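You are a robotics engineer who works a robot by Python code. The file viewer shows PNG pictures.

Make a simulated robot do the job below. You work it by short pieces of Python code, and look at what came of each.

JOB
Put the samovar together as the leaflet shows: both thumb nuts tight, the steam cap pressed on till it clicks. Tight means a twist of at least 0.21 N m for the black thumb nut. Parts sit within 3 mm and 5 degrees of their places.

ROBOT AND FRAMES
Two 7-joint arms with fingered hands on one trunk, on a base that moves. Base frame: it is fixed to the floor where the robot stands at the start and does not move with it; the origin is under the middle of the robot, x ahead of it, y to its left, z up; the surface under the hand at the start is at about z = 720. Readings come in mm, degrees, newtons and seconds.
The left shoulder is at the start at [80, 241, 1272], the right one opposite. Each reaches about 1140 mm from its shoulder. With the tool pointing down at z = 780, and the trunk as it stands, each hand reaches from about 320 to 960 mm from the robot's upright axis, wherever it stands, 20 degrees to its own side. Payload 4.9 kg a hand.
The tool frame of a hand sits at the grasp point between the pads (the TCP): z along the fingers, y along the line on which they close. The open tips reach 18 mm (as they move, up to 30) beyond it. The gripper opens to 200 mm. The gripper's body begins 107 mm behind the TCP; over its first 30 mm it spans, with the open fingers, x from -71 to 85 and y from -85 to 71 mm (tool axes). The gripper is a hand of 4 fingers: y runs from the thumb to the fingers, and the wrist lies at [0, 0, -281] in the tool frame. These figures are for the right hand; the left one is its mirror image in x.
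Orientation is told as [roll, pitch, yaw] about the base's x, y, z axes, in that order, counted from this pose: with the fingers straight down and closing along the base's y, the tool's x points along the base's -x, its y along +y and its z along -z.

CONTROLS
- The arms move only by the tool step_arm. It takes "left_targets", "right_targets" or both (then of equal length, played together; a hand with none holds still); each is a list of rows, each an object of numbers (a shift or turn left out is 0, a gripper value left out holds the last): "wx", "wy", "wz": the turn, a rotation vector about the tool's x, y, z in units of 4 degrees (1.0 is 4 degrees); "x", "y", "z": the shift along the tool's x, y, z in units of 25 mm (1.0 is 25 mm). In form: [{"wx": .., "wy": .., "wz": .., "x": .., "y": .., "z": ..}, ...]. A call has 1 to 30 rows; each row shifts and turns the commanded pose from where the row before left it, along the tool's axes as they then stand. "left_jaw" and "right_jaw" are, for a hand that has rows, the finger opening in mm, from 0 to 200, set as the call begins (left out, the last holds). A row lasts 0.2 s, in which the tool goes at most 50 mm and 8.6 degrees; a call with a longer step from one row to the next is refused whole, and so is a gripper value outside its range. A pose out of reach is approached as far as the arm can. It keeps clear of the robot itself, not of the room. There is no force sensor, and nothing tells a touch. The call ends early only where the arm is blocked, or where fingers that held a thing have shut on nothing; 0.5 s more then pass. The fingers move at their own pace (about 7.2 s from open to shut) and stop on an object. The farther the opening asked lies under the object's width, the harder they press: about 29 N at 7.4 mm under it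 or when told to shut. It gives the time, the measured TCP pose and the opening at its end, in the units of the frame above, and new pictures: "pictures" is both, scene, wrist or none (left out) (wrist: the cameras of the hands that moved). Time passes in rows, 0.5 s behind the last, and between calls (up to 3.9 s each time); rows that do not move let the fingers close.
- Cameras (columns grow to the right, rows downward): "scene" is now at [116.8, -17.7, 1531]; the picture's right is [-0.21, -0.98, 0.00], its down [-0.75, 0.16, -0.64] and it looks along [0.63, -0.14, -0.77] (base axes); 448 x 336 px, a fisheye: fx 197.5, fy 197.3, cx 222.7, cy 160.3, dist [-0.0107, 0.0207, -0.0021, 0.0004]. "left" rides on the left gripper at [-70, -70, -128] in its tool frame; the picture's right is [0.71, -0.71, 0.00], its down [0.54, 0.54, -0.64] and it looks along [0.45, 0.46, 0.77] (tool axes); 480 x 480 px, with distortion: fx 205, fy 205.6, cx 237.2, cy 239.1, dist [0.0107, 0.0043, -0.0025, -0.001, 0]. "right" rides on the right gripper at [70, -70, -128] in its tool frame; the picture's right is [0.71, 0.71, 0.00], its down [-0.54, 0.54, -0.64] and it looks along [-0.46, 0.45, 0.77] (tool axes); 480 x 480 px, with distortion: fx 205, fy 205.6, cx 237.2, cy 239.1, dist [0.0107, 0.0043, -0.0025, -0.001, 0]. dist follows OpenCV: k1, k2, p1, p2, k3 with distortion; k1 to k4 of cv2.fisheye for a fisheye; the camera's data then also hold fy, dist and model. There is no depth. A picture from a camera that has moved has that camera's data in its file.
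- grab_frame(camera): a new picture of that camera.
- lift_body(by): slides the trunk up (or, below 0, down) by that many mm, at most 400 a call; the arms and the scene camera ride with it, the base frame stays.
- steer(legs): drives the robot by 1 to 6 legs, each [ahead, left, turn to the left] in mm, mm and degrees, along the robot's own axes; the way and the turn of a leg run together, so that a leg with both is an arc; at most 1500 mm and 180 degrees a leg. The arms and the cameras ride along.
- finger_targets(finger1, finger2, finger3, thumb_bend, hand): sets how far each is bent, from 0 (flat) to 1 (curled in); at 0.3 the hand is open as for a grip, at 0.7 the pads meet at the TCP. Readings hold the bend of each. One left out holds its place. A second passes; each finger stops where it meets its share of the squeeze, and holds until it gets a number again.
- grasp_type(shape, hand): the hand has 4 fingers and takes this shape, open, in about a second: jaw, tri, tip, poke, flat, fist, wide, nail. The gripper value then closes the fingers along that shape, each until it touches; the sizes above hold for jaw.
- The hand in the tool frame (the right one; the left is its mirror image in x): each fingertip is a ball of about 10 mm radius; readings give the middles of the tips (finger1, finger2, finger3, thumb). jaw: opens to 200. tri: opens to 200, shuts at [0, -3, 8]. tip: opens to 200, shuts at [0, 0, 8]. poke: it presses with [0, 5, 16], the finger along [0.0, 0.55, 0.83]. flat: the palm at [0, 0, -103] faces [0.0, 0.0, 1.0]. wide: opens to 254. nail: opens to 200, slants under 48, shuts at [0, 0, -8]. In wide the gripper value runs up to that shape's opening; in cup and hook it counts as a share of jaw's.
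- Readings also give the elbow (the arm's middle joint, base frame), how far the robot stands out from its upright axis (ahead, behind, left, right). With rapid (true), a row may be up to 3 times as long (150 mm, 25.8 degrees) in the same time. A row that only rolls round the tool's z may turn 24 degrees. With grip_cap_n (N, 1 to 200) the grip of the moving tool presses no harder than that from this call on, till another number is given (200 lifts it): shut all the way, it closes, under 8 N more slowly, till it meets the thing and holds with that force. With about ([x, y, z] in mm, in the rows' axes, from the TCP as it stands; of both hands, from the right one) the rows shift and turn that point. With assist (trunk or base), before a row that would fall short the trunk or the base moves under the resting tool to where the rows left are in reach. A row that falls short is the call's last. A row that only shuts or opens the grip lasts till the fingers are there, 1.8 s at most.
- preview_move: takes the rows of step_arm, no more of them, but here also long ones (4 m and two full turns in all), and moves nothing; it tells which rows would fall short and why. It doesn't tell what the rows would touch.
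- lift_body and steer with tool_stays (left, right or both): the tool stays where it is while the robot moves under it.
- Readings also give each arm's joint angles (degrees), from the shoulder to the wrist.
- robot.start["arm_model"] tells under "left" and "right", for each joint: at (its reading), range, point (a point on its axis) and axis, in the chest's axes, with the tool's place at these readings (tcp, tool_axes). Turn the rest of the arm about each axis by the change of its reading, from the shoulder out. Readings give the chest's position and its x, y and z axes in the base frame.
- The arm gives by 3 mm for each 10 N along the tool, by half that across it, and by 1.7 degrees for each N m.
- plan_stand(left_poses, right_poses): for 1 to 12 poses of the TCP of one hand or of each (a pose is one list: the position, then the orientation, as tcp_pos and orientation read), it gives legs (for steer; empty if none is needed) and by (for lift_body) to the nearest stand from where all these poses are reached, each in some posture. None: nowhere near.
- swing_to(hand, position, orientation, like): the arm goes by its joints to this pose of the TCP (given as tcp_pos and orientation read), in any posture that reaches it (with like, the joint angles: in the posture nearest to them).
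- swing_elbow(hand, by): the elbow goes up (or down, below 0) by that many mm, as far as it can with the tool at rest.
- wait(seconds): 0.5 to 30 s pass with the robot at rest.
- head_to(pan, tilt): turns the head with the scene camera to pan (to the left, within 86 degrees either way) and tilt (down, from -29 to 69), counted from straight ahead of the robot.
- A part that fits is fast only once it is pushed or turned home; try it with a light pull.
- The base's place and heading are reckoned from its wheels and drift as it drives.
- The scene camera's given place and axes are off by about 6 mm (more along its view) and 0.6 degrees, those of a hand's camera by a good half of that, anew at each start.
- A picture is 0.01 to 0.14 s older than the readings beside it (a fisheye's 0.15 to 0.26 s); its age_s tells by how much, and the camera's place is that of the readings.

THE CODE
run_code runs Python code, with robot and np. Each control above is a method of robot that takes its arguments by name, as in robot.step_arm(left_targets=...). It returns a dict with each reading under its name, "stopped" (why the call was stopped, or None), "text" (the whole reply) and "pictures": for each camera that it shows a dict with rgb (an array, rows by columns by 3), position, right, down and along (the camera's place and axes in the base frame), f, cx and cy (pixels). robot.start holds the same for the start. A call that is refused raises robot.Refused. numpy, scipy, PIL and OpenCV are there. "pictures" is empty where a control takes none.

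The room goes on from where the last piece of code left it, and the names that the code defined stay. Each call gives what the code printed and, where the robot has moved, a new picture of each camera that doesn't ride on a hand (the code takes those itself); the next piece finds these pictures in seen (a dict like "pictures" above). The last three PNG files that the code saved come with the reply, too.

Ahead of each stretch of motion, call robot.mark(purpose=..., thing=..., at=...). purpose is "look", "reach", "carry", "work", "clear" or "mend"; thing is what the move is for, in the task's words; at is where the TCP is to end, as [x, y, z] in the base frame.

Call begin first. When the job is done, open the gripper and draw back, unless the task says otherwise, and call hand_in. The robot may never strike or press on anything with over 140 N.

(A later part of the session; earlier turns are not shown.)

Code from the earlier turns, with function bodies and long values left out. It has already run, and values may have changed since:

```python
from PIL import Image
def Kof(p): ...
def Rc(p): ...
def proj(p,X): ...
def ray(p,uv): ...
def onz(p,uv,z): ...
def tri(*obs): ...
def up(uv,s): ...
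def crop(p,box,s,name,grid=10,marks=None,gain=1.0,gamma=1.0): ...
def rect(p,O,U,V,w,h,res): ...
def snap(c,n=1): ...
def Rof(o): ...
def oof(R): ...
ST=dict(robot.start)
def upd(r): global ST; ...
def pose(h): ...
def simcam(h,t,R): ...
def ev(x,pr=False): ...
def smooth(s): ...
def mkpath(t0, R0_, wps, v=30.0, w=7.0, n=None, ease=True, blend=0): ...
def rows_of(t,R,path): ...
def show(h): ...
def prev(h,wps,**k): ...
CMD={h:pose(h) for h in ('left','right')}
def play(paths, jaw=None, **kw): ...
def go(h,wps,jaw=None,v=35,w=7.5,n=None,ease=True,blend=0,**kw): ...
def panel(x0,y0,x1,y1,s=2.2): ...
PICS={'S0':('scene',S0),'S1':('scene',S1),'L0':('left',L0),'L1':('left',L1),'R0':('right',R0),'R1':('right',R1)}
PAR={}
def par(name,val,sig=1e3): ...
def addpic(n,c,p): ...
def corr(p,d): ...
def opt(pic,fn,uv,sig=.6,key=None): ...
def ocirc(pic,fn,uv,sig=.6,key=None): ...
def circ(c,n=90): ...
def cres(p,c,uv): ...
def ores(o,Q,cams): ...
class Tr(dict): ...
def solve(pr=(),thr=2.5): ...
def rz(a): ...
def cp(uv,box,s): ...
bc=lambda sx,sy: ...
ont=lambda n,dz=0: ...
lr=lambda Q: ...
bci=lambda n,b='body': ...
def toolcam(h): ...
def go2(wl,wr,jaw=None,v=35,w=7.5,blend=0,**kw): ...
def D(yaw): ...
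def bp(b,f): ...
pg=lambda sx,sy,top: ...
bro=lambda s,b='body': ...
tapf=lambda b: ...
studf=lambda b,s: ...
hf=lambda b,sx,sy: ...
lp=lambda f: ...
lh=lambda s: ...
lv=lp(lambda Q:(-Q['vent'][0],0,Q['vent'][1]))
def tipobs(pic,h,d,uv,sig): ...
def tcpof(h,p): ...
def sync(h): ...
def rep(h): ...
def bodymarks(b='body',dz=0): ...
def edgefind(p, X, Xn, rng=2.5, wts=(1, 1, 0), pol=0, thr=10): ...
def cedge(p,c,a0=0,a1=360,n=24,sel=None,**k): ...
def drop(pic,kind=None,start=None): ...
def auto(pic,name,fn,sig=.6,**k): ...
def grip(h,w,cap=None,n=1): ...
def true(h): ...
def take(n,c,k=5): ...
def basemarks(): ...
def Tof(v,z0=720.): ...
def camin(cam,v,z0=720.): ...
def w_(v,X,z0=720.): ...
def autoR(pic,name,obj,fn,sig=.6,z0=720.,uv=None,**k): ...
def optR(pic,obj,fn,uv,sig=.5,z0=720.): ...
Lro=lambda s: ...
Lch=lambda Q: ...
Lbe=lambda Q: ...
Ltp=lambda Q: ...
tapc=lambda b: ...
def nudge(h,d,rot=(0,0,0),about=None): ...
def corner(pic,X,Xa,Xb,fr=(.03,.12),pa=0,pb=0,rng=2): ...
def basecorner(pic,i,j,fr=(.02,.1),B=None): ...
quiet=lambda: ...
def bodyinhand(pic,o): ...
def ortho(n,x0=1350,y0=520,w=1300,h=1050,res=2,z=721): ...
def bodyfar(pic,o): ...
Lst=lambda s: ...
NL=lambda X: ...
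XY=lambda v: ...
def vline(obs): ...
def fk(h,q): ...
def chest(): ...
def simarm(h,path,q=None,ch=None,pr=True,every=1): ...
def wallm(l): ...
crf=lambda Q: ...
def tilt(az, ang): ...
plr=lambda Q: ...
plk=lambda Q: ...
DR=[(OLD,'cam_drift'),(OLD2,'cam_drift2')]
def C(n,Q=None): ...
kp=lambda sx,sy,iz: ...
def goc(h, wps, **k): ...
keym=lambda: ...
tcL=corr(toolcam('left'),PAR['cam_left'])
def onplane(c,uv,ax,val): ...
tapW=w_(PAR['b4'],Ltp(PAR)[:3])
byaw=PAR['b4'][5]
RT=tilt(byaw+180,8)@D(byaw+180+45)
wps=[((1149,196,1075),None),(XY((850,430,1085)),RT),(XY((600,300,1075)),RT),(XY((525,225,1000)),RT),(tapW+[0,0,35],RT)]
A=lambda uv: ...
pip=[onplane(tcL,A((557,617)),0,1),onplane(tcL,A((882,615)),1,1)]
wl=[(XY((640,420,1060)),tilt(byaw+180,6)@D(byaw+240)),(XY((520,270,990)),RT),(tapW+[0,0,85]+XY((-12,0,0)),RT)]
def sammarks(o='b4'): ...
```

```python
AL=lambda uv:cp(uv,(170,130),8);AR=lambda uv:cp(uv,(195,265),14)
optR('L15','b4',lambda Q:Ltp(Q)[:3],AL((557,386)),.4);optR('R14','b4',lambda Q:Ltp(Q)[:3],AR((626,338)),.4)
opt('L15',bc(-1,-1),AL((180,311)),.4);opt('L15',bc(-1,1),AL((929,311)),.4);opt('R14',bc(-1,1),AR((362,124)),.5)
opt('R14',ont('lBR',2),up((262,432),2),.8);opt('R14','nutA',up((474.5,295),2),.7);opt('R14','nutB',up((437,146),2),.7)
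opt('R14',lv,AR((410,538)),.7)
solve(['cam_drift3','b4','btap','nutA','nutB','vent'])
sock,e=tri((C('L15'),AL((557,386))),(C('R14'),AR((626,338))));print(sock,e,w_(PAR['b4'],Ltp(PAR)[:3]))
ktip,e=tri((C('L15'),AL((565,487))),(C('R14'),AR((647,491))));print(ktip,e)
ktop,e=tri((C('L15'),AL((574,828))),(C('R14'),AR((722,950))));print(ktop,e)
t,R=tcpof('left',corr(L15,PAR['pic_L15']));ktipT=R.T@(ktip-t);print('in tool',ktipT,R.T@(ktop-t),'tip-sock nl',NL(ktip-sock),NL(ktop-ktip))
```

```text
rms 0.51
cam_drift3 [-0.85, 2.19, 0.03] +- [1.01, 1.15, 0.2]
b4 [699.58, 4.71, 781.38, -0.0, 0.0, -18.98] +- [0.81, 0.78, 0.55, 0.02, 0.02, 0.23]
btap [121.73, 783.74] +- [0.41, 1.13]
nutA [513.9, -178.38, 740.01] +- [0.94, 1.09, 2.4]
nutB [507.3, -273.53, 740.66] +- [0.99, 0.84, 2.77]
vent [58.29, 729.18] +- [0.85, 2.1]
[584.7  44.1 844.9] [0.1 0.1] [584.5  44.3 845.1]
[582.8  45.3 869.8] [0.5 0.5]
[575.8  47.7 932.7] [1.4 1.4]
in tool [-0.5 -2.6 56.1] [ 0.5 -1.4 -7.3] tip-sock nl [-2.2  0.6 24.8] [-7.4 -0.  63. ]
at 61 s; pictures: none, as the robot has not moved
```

```python
d=sock+[0,0,2.5]-ktip
r=play({'left':[nudge('left',d*np.array([a,a,b])) for a,b in((.4,.3),(.8,.65),(1,.9),(1,1))]});rep('left')
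take('L16','left');take('R15','right')
crop(C('L16'),(210,160,270,220),14,'a.png',grid=5,marks=sammarks(),gamma=.7)
crop(C('R15'),(210,265,270,325),14,'b.png',grid=5,marks=sammarks(),gamma=.8)
```

```text
left t 62.4 pos [578.7, 45.2, 903.3] ori [5.8, 5.7, -153.8] w 18.6 q [60.7, 96.3, -109.4, 143.8, 69.3, -72.6, 40.3] elb [578.3, 452.8, 1308.4] stop None
   err [0.2 1.5 0.6] [-0.1 -0.1 -0.1]
   cam-tcp left [577.7  44.9 903.2] [5.79, 5.65, -153.77] err [-0.9  1.2  0.5] [-0.1, -0.05, -0.04]
   tips [[-14.6, -2.2, 6.0], [1.9, 15.4, 5.8], [14.8, 1.9, 6.3], [1.0, -14.9, 6.1]] [0.69, 0.69, 0.69, 0.66]
at 62 s; pictures: scene, a.png, b.png
```

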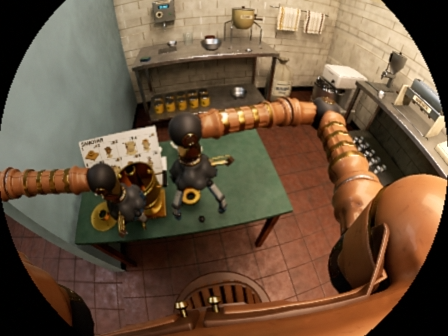

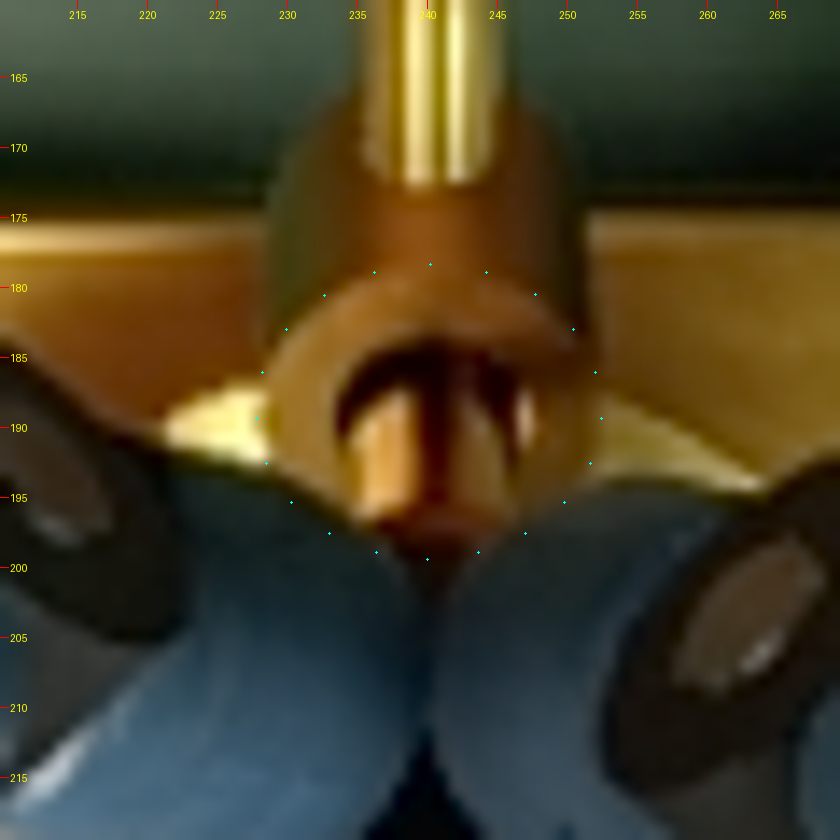

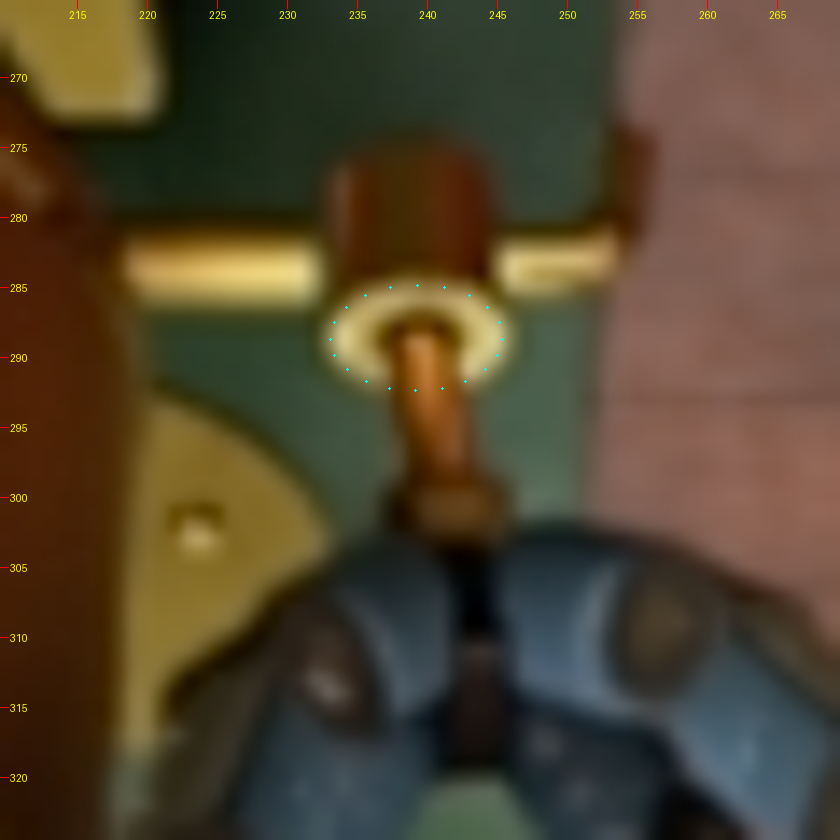

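```python
fw=rz(byaw)@np.array([1.,0,0]);lf=rz(byaw)@np.array([0,1.,0]);UP=np.array([0,0,1.])
r=play({'left':[nudge('left',fw*dn-UP*dz) for dn,dz in((0,3),(.3,6),(.6,9),(1,12.5))]});rep('left')
take('L17','left');take('R16','right')
def two(a,b,name='a.png'):
    h=max(a.height,b.height);im=Image.new('RGB',(a.width+b.width,h));im.paste(a,(0,0));im.paste(b,(a.width,0));im.save(name)
two(crop(C('L17'),(210,165,270,240),12,None,grid=5,gamma=.7),crop(C('R16'),(210,265,270,340),12,None,grid=5,gamma=.8))
```

```text
left t 63.4 pos [579.6, 44.8, 889.8] ori [5.8, 5.7, -153.8] w 18.6 q [60.3, 95.7, -111.2, 143.1, 67.6, -71.9, 40.5] elb [580.0, 450.2, 1301.8] stop None
   err [ 0.1  1.4 -0.4] [-0.1 -0.1 -0.1]
   cam-tcp left [579.9  45.1 890. ] [5.81, 5.64, -153.78] err [ 0.4  1.7 -0.1] [-0.12, -0.05, -0.05]
   tips [[-14.6, -2.2, 6.0], [1.9, 15.4, 5.8], [14.8, 1.9, 6.3], [1.0, -14.9, 6.1]] [0.69, 0.69, 0.69, 0.66]
at 63 s; pictures: scene, a.png
```

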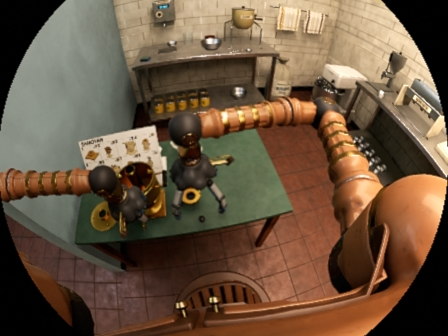

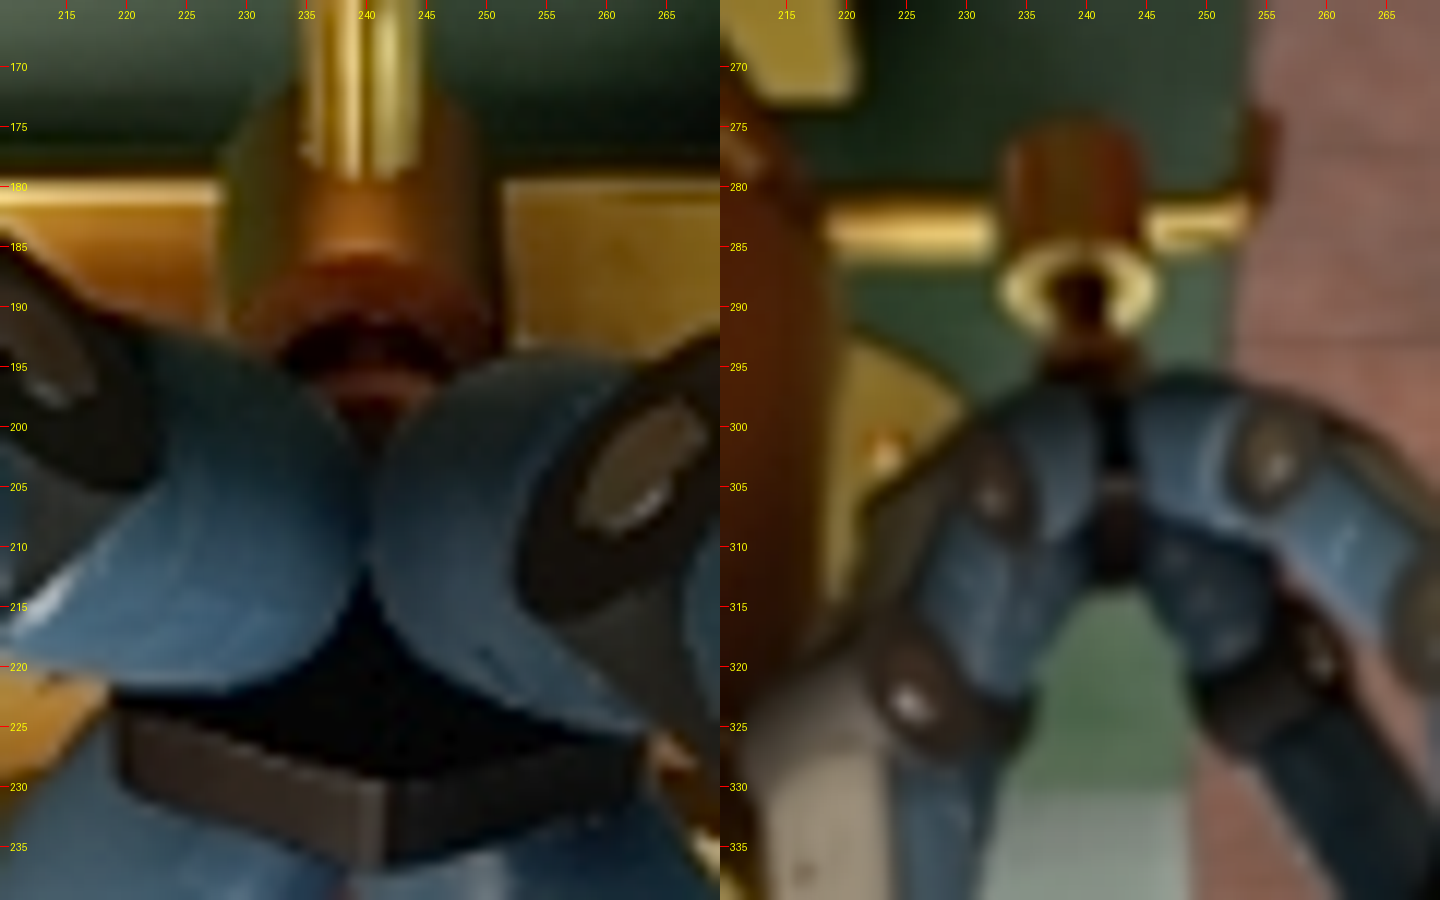

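```python
t,R=CMD['left'];G=t+6*R[:,2]
path=[]
for s,dz in ((.25,3),(.5,6.5),(.75,10),(1,13.5),(1,16)):
    R2_=tilt(byaw+180,8+6*s)@D(byaw+225+4*s);path.append((G+fw*4.0*s-UP*dz-6*R2_[:,2],R2_))
r=play({'left':path});rep('left')
take('L18','left');take('R17','right')
two(crop(C('L18'),(210,170,270,245),12,None,grid=5,gamma=.7),crop(C('R17'),(200,265,270,340),12,None,grid=5,gamma=.8))
```

```text
left t 64.9 pos [582.2, 43.7, 874.6] ori [10.7, 9.1, -149.4] w 18.7 q [61.4, 92.5, -114.5, 145.6, 56.0, -73.7, 48.3] elb [571.6, 458.8, 1274.5] stop None
   err [-0.5  1.4  0.6] [-0.1  0.  -0.2]
   cam-tcp left [582.3  44.1 875.3] [10.69, 9.12, -149.39] err [-0.3  1.8  1.3] [-0.04, -0.01, -0.22]
   tips [[-13.5, -0.2, 5.1], [1.9, 15.4, 5.8], [14.8, 1.9, 6.3], [-0.9, -14.4, 5.3]] [0.7, 0.69, 0.69, 0.66]
at 65 s; pictures: scene, a.png
```

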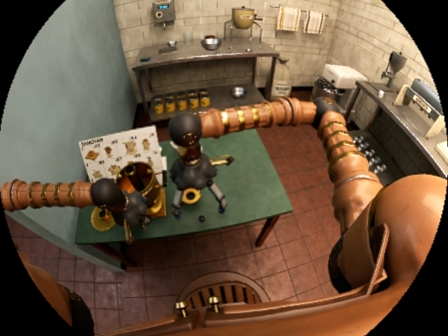

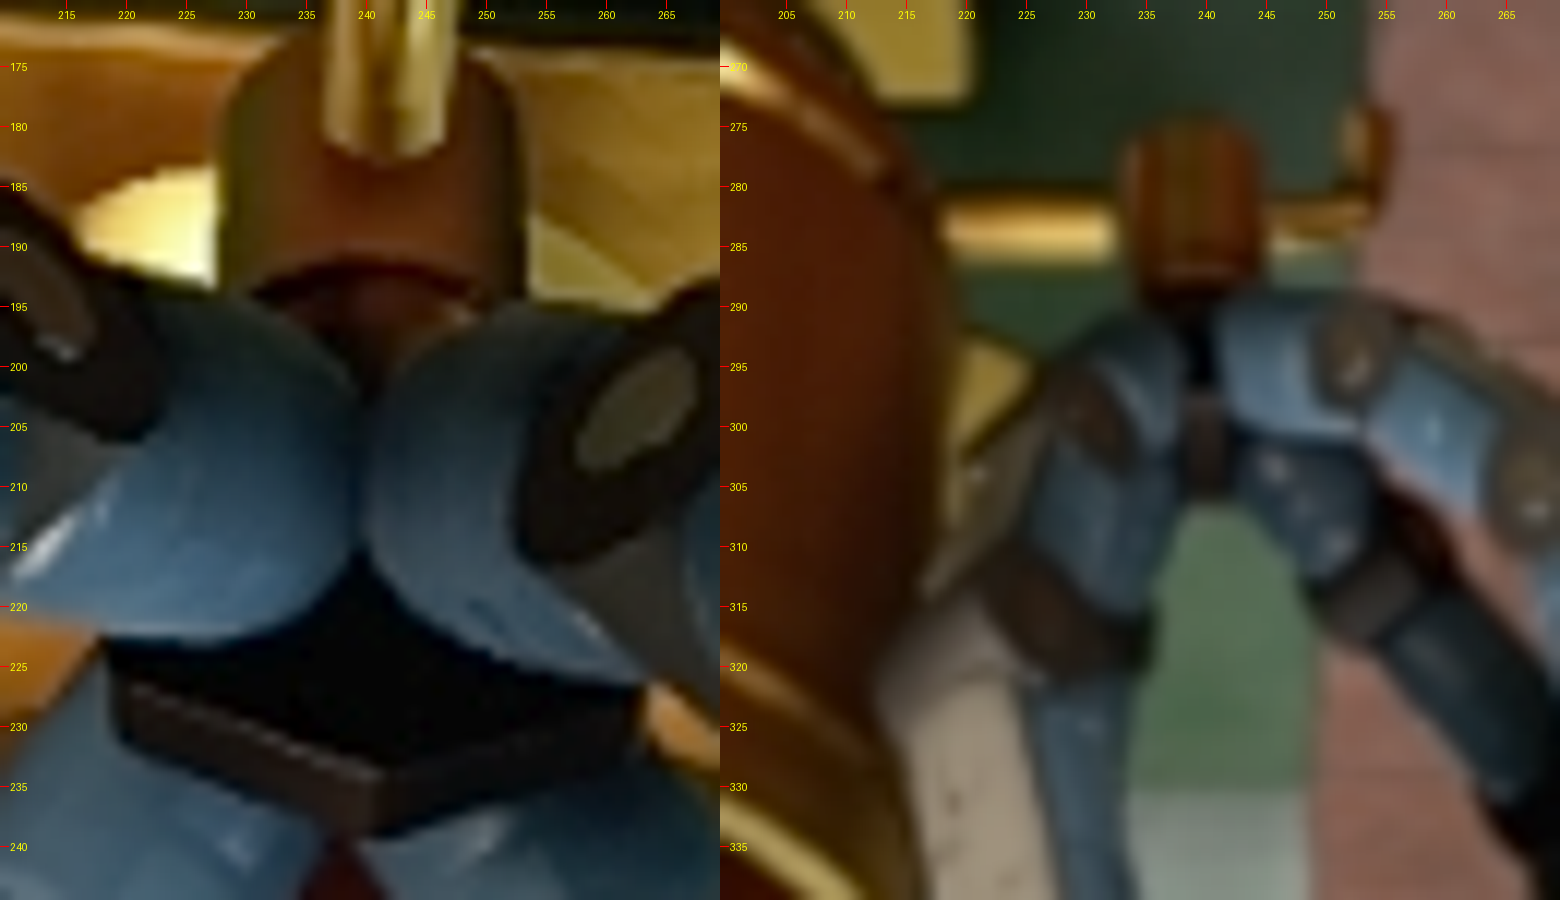

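```python
robot.mark(purpose='clear',thing='tap key',at=[570,48,930])
r=play({'left':[nudge('left',UP*dz-fw*dn) for dz,dn in((.5,0),(1,0),(1,0),(4,0),(12,1),(26,3),(42,7),(55,12))]},jaw={'left':32});rep('left')
take('L19','left');take('R18','right')
kx=lambda sx,sy,iz,yaw=0:sock+rz(byaw+yaw)@np.array([sy*PAR['keyd'][2],sx*PAR['keyd'][1],PAR['keyd'][iz]-PAR['hold'][2]])
km=[np.array([kx(i,j,k) for i in(1,-1) for j in(1,-1) for k in(3,4)]+[kx(0,j,5) for j in (1,-1)])]
two(crop(C('L19'),(210,150,270,215),13,None,grid=5,gamma=.6,marks=km),crop(C('R18'),(215,265,265,320),15,None,grid=5,gamma=.7,marks=km))
```

```text
left t 67.4 pos [580.6, 45.5, 905.5] ori [10.3, 9.1, -149.3] w 32.6 q [61.9, 95.5, -110.2, 147.2, 61.4, -73.9, 48.1] elb [569.7, 460.7, 1302.2] stop None
   err [  9.3  -0.7 -23.5] [ 0.3  0.2 -0.1]
   cam-tcp left [580.1  45.3 906.1] [10.34, 9.02, -149.35] err [  8.7  -0.9 -23. ] [0.21, 0.26, -0.13]
   tips [[-25.5, -0.1, 7.8], [1.1, 25.7, 8.0], [25.8, 0.3, 8.2], [0.0, -26.2, 8.1]] [0.64, 0.64, 0.64, 0.64]
at 67 s; pictures: scene, a.png
```

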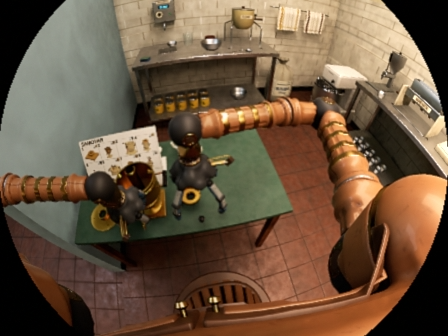

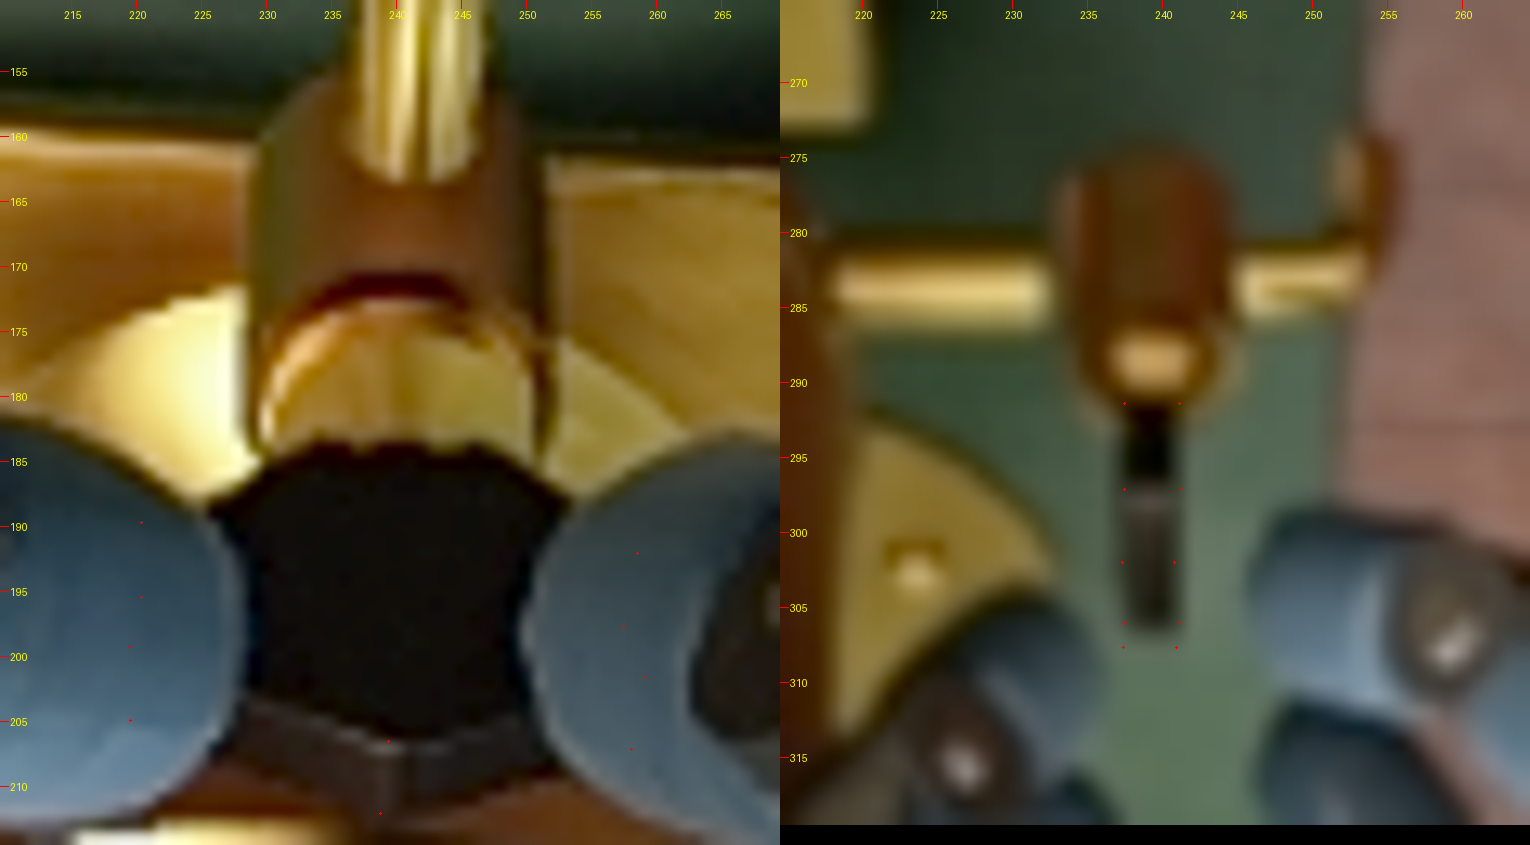

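```python
print([l for l in r['text'].split('\n') if not l.startswith(('left_','right_'))])
robot.mark(purpose='reach',thing='lid',at=[760,254,744])
print(PAR['lid'],PAR['lidyaw'],PAR['lidtop'],PAR['lidrim'])
sync('left');wps=[(XY((545,300,925)),tilt(byaw+180,7)@D(195)),(XY((550,455,900)),D(160)),(np.r_[PAR['lid'],815],D(137))]
prev('left',wps,v=28,blend=1.5)
o=simarm('left',mkpath(*CMD['left'],wps+[(np.r_[PAR['lid'],744],None)],v=28,blend=1.5),every=3)
```

```text
['time_s: 67.4', 'left hand out of reach, approached as far as the arm can: row 7 (row 7: joint 4 at its end (1 is at the shoulder); short by 9.0 mm and 0.0 degrees)', "left joints allow a turn about the tool's z of: [130.0, -150.0]", 'trunk travel left (down, up): [-291.0, 549.0]', 'robot x, y, heading: [73.2, -28.7, -17.9]', 'stands out: [567.0, 300.0, 699.0, 496.0]', 'chest position: [75.9, -24.8, 1272.0]', 'chest axes: [[0.9502, -0.3115, -0.0039], [0.3115, 0.9502, -0.0009], [0.004, -0.0004, 1.0]]', 'head pan, tilt: [-12.3, 49.6]']
[759.8 254.3] [6.3] [744.9  23.6] [724.5  82.9]
15 every row is in reach
left fingertips at the last pose, as now bent (base frame): [[740.0, 271.0, 807.0], [742.0, 234.0, 808.0], [778.0, 236.0, 808.0], [777.0, 272.0, 807.0]]
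[536.2 237.7 908.4] q [  63.   97. -110.  146.   64.  -72.   44.] elbow nl [ 386.  624. 1309.] err 0.0
[544.4 307.8 920.6] q [  70.  103. -109.  140.   77.  -65.   13.] elbow nl [ 331.  645. 1362.] err 0.0
[547.8 385.8 911.2] q [  77.  106. -112.  134.   84.  -61.  -21.] elbow nl [ 280.  660. 1378.] err 0.0
[561.2 451.8 890.1] q [  79.  105. -115.  125.   89.  -61.  -50.] elbow nl [ 267.  665. 1371.] err 0.0
[611.7 475.7 840.1] q [  74.  100. -119.  114.   87.  -60.  -70.] elbow nl [ 304.  661. 1328.] err 0.0
[638.1 484.5 773.1] q [  70.   94. -123.  106.   84.  -58.  -79.] elbow nl [ 332.  654. 1278.] err 0.0
[638.1 484.5 744. ] q [  69.   91. -124.  104.   82.  -56.  -78.] elbow nl [ 338.  651. 1258.] err 0.0
at 67 s; pictures: scene
```

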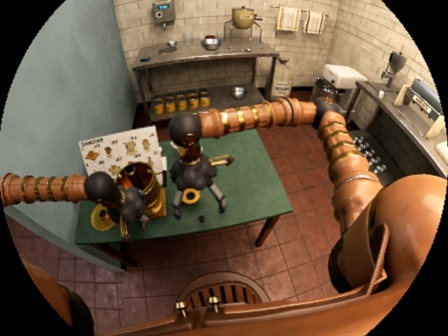

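```python
_play=play
def play(paths,jaw=None,**kw):
    r=_play(paths,jaw,**kw)
    for l in r['text'].split('\n'):
        if not l.startswith(('left_','right_','time_s','trunk t','robot x','stands out','chest','head pan')) and 'joints allow' not in l: print('NOTE',l)
    return r
r=go('left',wps,v=28,blend=1.5,jaw=66);rep('left');print(NL(ST['left_elbow']))
take('L20','left');take('R19','right');take('S8','scene')
lidmarks=lambda:[circ(lr(PAR)),circ(np.r_[PAR['lid'],PAR['lidtop']],30),[lh(1)(PAR),lh(-1)(PAR),lv(PAR)]]
crop(C('L20'),(130,60,350,270),6,'a.png',marks=lidmarks())
crop(C('R19'),(170,255,270,345),9,'b.png',marks=km+lidmarks())
```

```text
left t 71.0 pos [759.5, 255.6, 814.9] ori [0.1, -0.1, 137.0] w 66.7 q [72.1, 97.1, -119.6, 109.3, 86.9, -59.8, -78.7] elb [514.0, 516.6, 1310.2] stop None
   err [-0.3  1.3 -0.1] [-0.   0.1  0. ]
   cam-tcp left [759.1 255.4 814.1] [0.07, -0.13, 137.0] err [-0.7  1.  -0.9] [0.03, 0.14, -0.0]
   tips [[-43.3, 0.1, 8.2], [-0.4, 43.4, 8.0], [43.2, -0.4, 8.4], [0.2, -42.9, 8.1]] [0.57, 0.57, 0.57, 0.57]
[ 321.2  654.1 1310.2]
at 71 s; pictures: scene, a.png, b.png
```

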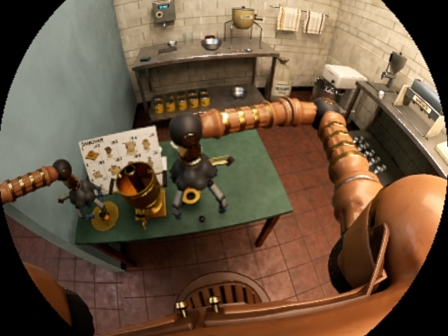

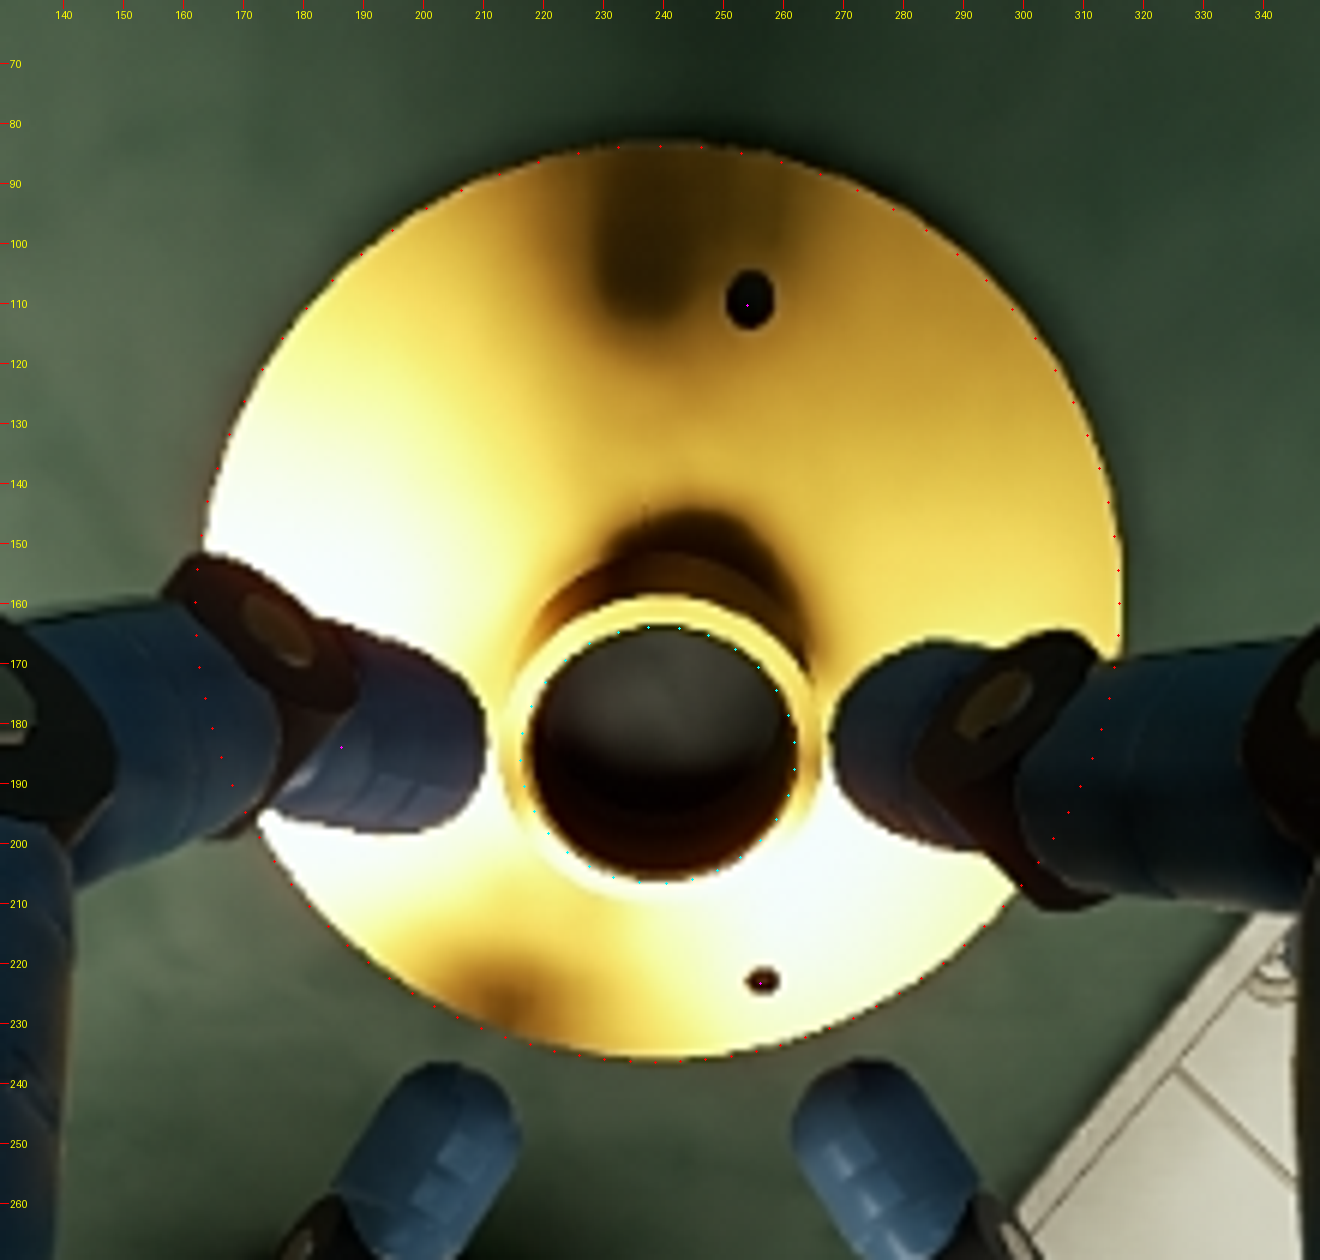

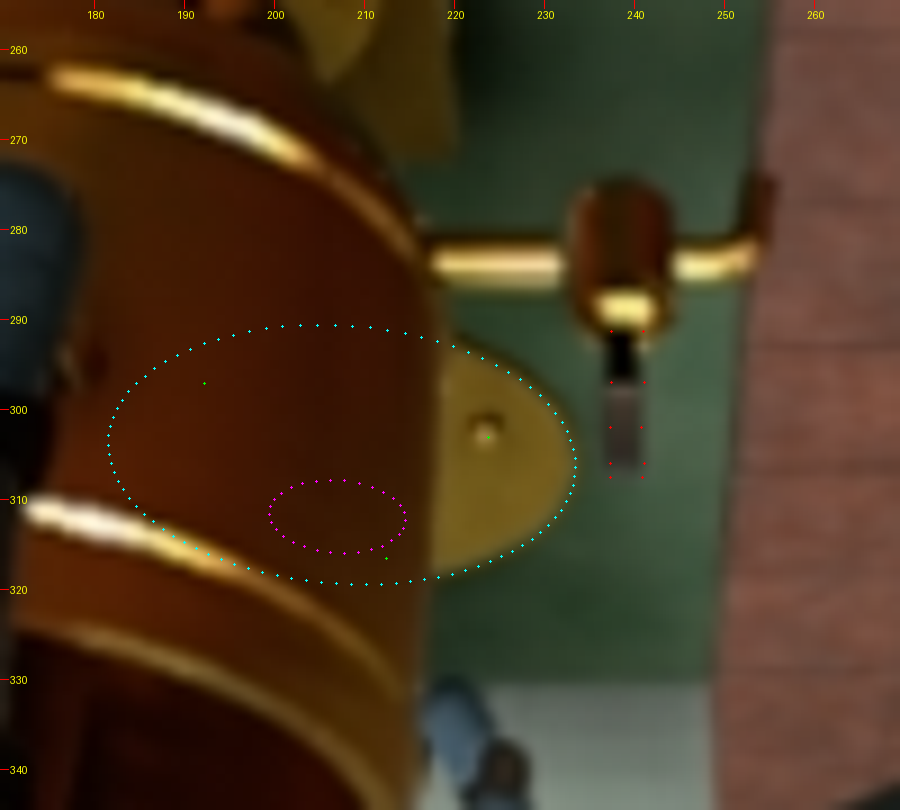

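```python
A=lambda uv:cp(uv,(130,60),6)
opt('L20',lh(1),A((750,299)),.4);opt('L20',lh(-1),A((763,980)),.4)
with quiet():
    auto('L20','lr',lr,pol=-1,n=24,sel=lambda u,v:v<148 or v>212);auto('L20','lt',lambda Q:np.r_[Q['lid'],Q['lidtop']],pol=1,n=12)
solve(['lid','lidyaw','lidrim','lidtop','lidh','zt','b4'])
lc=np.r_[PAR['lid'],PAR['lidrim'][0]+19.5]
r=goc('left',[(lc,D(137))],v=18);rep('left')
take('L21','left')
crop(C('L21'),(120,90,360,310),5,'a.png',marks=lidmarks())
```

```text
rms 0.5
lid [760.16, 254.53] +- [0.58, 0.57]
lidyaw [6.35] +- [0.21]
lidrim [724.2, 82.91] +- [1.07, 0.21]
lidtop [745.04, 23.53] +- [1.15, 0.18]
lidh [18.07, 62.88, 723.57] +- [0.22, 0.21, 1.23]
zt [720.27] +- [0.98]
b4 [699.9, 4.81, 781.33, -0.0, 0.0, -18.98] +- [0.71, 0.61, 0.55, 0.02, 0.02, 0.2]
left t 72.5 pos [760.7, 251.5, 744.5] ori [0.2, 0.1, 137.1] w 66.7 q [69.9, 91.3, -124.2, 104.7, 81.7, -56.4, -78.0] elb [527.7, 509.7, 1260.6] stop None
   err [ 0.5 -3.   0.8] [-0.2  0.1  0.1]
   cam-tcp left [760.7 251.1 744.9] [0.22, 0.15, 137.07] err [ 0.6 -3.4  1.2] [-0.27, 0.04, 0.07]
   tips [[-43.3, 0.1, 8.2], [-0.4, 43.4, 8.0], [43.2, -0.4, 8.4], [0.2, -42.9, 8.1]] [0.57, 0.57, 0.57, 0.57]
at 73 s; pictures: scene, a.png
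```

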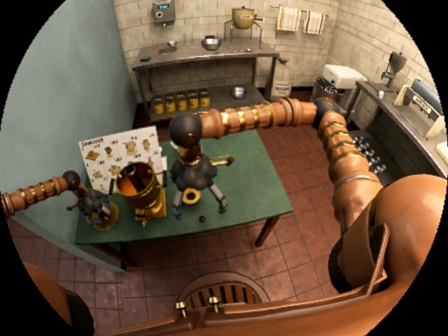

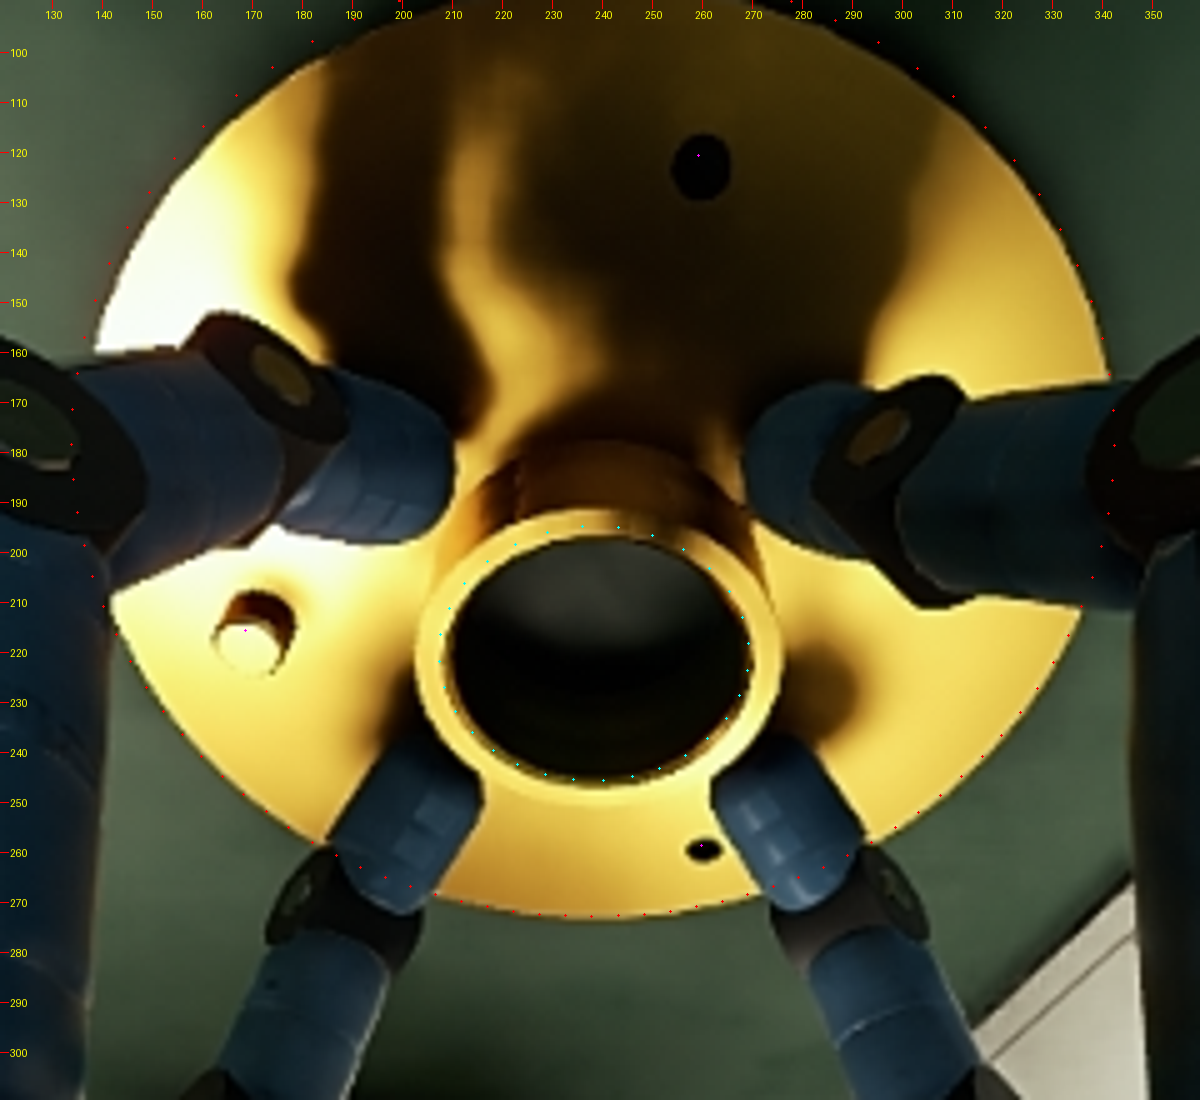

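```python
A=lambda uv:cp(uv,(120,90),5)
opt('L21',lh(1),A((701,166)),.4);opt('L21',lh(-1),A((703,850)),.4)
with quiet():
    auto('L21','lr',lr,pol=-1,n=36,rng=3.5,sel=lambda u,v:100<v<150 or (215<v<255) or v>271);auto('L21','lt',lambda Q:np.r_[Q['lid'],Q['lidtop']],pol=1,n=12)
par('venttop',[733]);opt('L21',lp(lambda Q:(-Q['vent'][0],0,Q['venttop'][0])),A((248,651)),.5)
solve(['lid','lidrim','lidtop','vent','venttop','pic_L21','cam_left'])
t,R=tcpof('left',corr(L21,PAR['pic_L21']));d=np.r_[PAR['lid'],PAR['lidrim'][0]+19.5]-t;print(d)
r=play({'left':[nudge('left',d)]*3},jaw={'left':46},grip_cap_n=25);rep('left')
take('L22','left')
crop(C('L22'),(120,80,360,300),5,'a.png',marks=lidmarks())
```

```text
res ('L21', 'a', 'lt') [-0.6 -0.  -0.2  0.1  0.3  0.2 -0.7  1.6 -0.4 -0.6 -0.5  1.5]
rms 0.52
lid [760.46, 253.98] +- [0.48, 0.52]
lidrim [723.86, 82.96] +- [1.0, 0.19]
lidtop [745.16, 23.56] +- [1.01, 0.13]
vent [57.9, 729.32] +- [0.46, 1.94]
venttop [733.35] +- [1.24]
pic_L21 [-0.25, -0.32, -0.76, -0.03, 0.03, 0.0] +- [0.39, 0.41, 0.44, 0.08, 0.07, 0.08]
cam_left [-1.36, 2.9, 2.71, 0.17, -0.01, -0.06] +- [0.47, 0.68, 0.74, 0.08, 0.08, 0.07]
[ 0.1  2.1 -1.8]
left t 74.3 pos [761.6, 254.7, 742.8] ori [0.1, 0.2, 137.1] w 53.2 q [70.2, 91.2, -124.3, 104.6, 81.5, -56.3, -78.2] elb [526.5, 510.3, 1262.4] stop None
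   err [ 1.4 -1.9  0.9] [-0.2 -0.1  0.1]
   cam-tcp left [761.3 254.7 743.9] [0.1, 0.23, 137.06] err [ 1.  -1.9  2. ] [-0.23, -0.1, 0.06]
   tips [[-33.8, -0.1, 7.1], [0.0, 35.4, 7.0], [33.0, -0.6, 7.3], [0.8, -34.0, 7.3]] [0.61, 0.61, 0.61, 0.6]
at 74 s; pictures: scene, a.png
```

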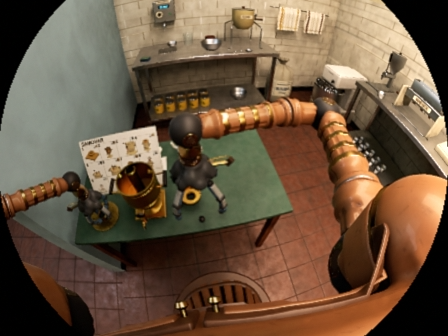

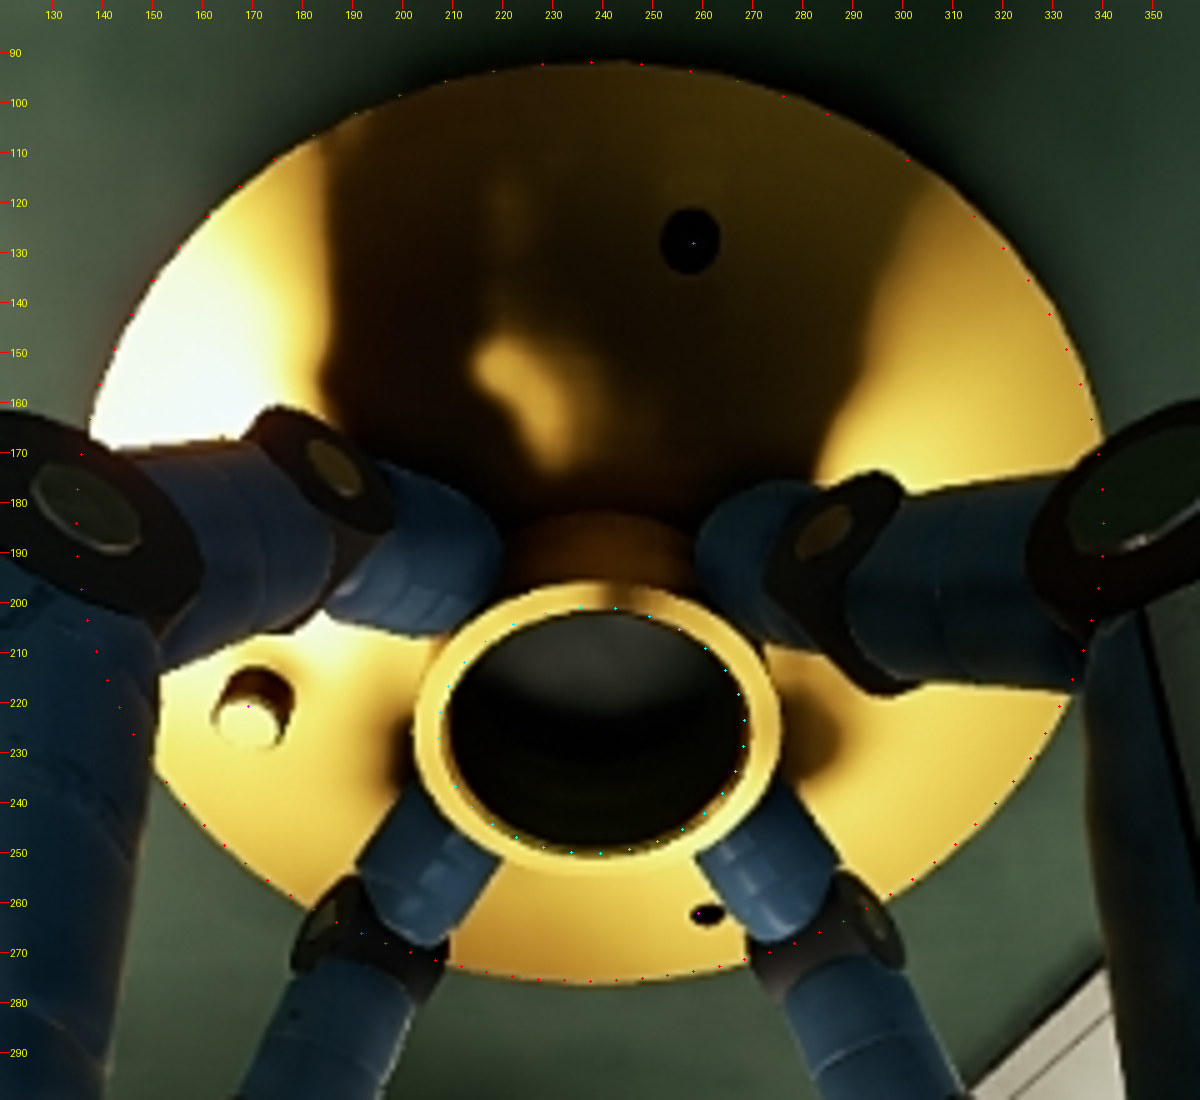

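```python
sc=PAR['b4'][:2].copy();byaw=PAR['b4'][5]
yl=137-(PAR['lidyaw'][0]+.9-byaw);print(yl)
robot.mark(purpose='carry',thing='lid',at=[float(sc[0]),float(sc[1]),978])
r=goc('left',[((760,254,1010),D(128)),((745,190,1048),D(122)),(np.r_[sc+[3,12],1046],D(yl)),(np.r_[sc,1036],D(yl))],v=32,blend=1);rep('left');print(NL(ST['left_elbow']))
take('L23','left');take('S9','scene')
crop(C('L23'),(100,40,380,300),5,'a.png',marks=sammarks()+[w_(PAR['b4'],circ(Lch(PAR),30))])
```

```text
110.71461562855805
left t 78.6 pos [698.3, 4.6, 1036.4] ori [0.1, -0.2, 110.9] w 53.1 q [54.4, 107.7, -95.4, 119.7, 102.9, -76.8, -78.0] elb [593.9, 398.6, 1407.0] stop None
   err [-1.7  0.2  0.4] [0.2 0.2 0.2]
   cam-tcp left [ 698.1    4.1 1036.5] [0.12, -0.16, 110.86] err [-1.9 -0.3  0.5] [0.11, 0.17, 0.15]
   tips [[-33.8, -0.1, 7.1], [0.0, 35.4, 7.0], [33.0, -0.6, 7.3], [0.8, -34.0, 7.3]] [0.61, 0.61, 0.61, 0.6]
[ 434.8  568.  1407. ]
at 79 s; pictures: scene, a.png
```

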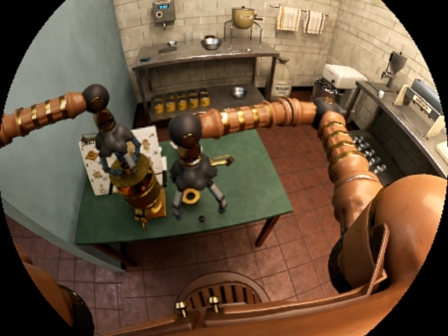

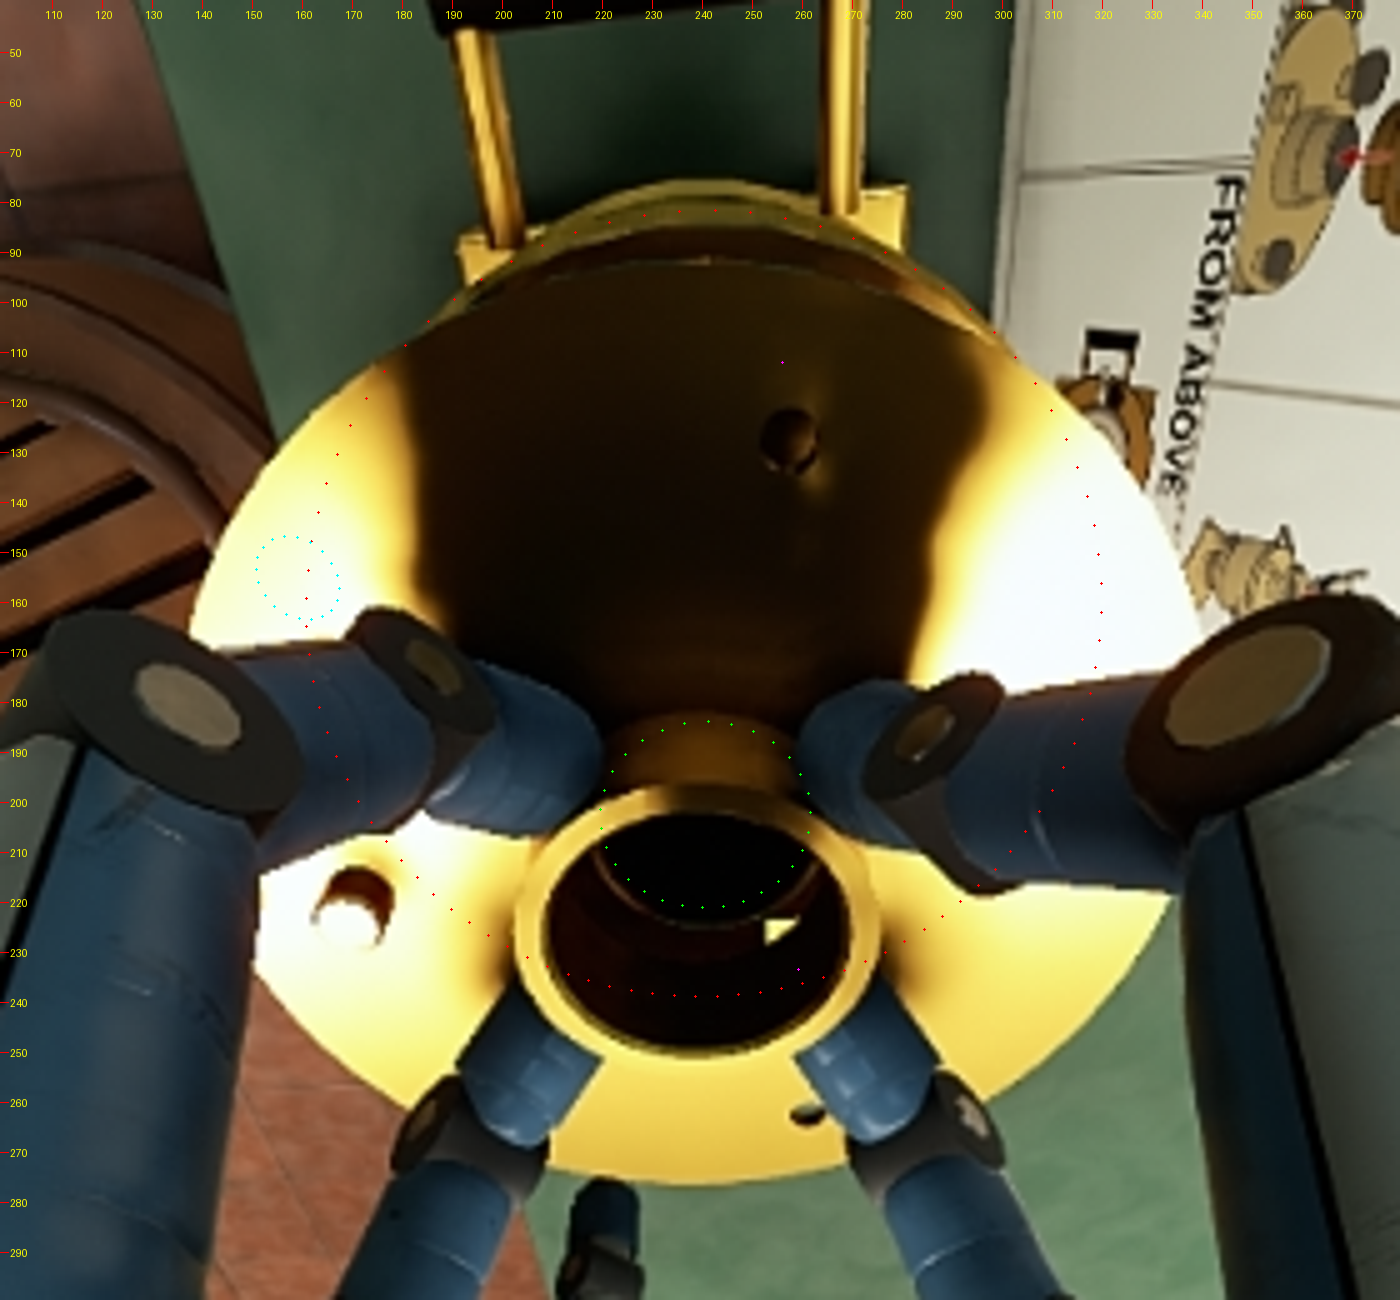

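```python
ms=lambda:[w_(PAR['b4'],circ(Lro(1)(PAR))),w_(PAR['b4'],circ(Lro(-1)(PAR))),w_(PAR['b4'],circ(Lbe(PAR))),w_(PAR['b4'],circ(Lch(PAR),30)),basemarks()[0][:4]]
crop(C('L23'),(175,62,310,145),10,'a.png',grid=5,marks=ms(),gamma=.6)
crop(C('L23'),(195,185,285,270),13,'b.png',grid=5,marks=ms(),gamma=.5)
```

```text
at 79 s; pictures: a.png, b.png
```

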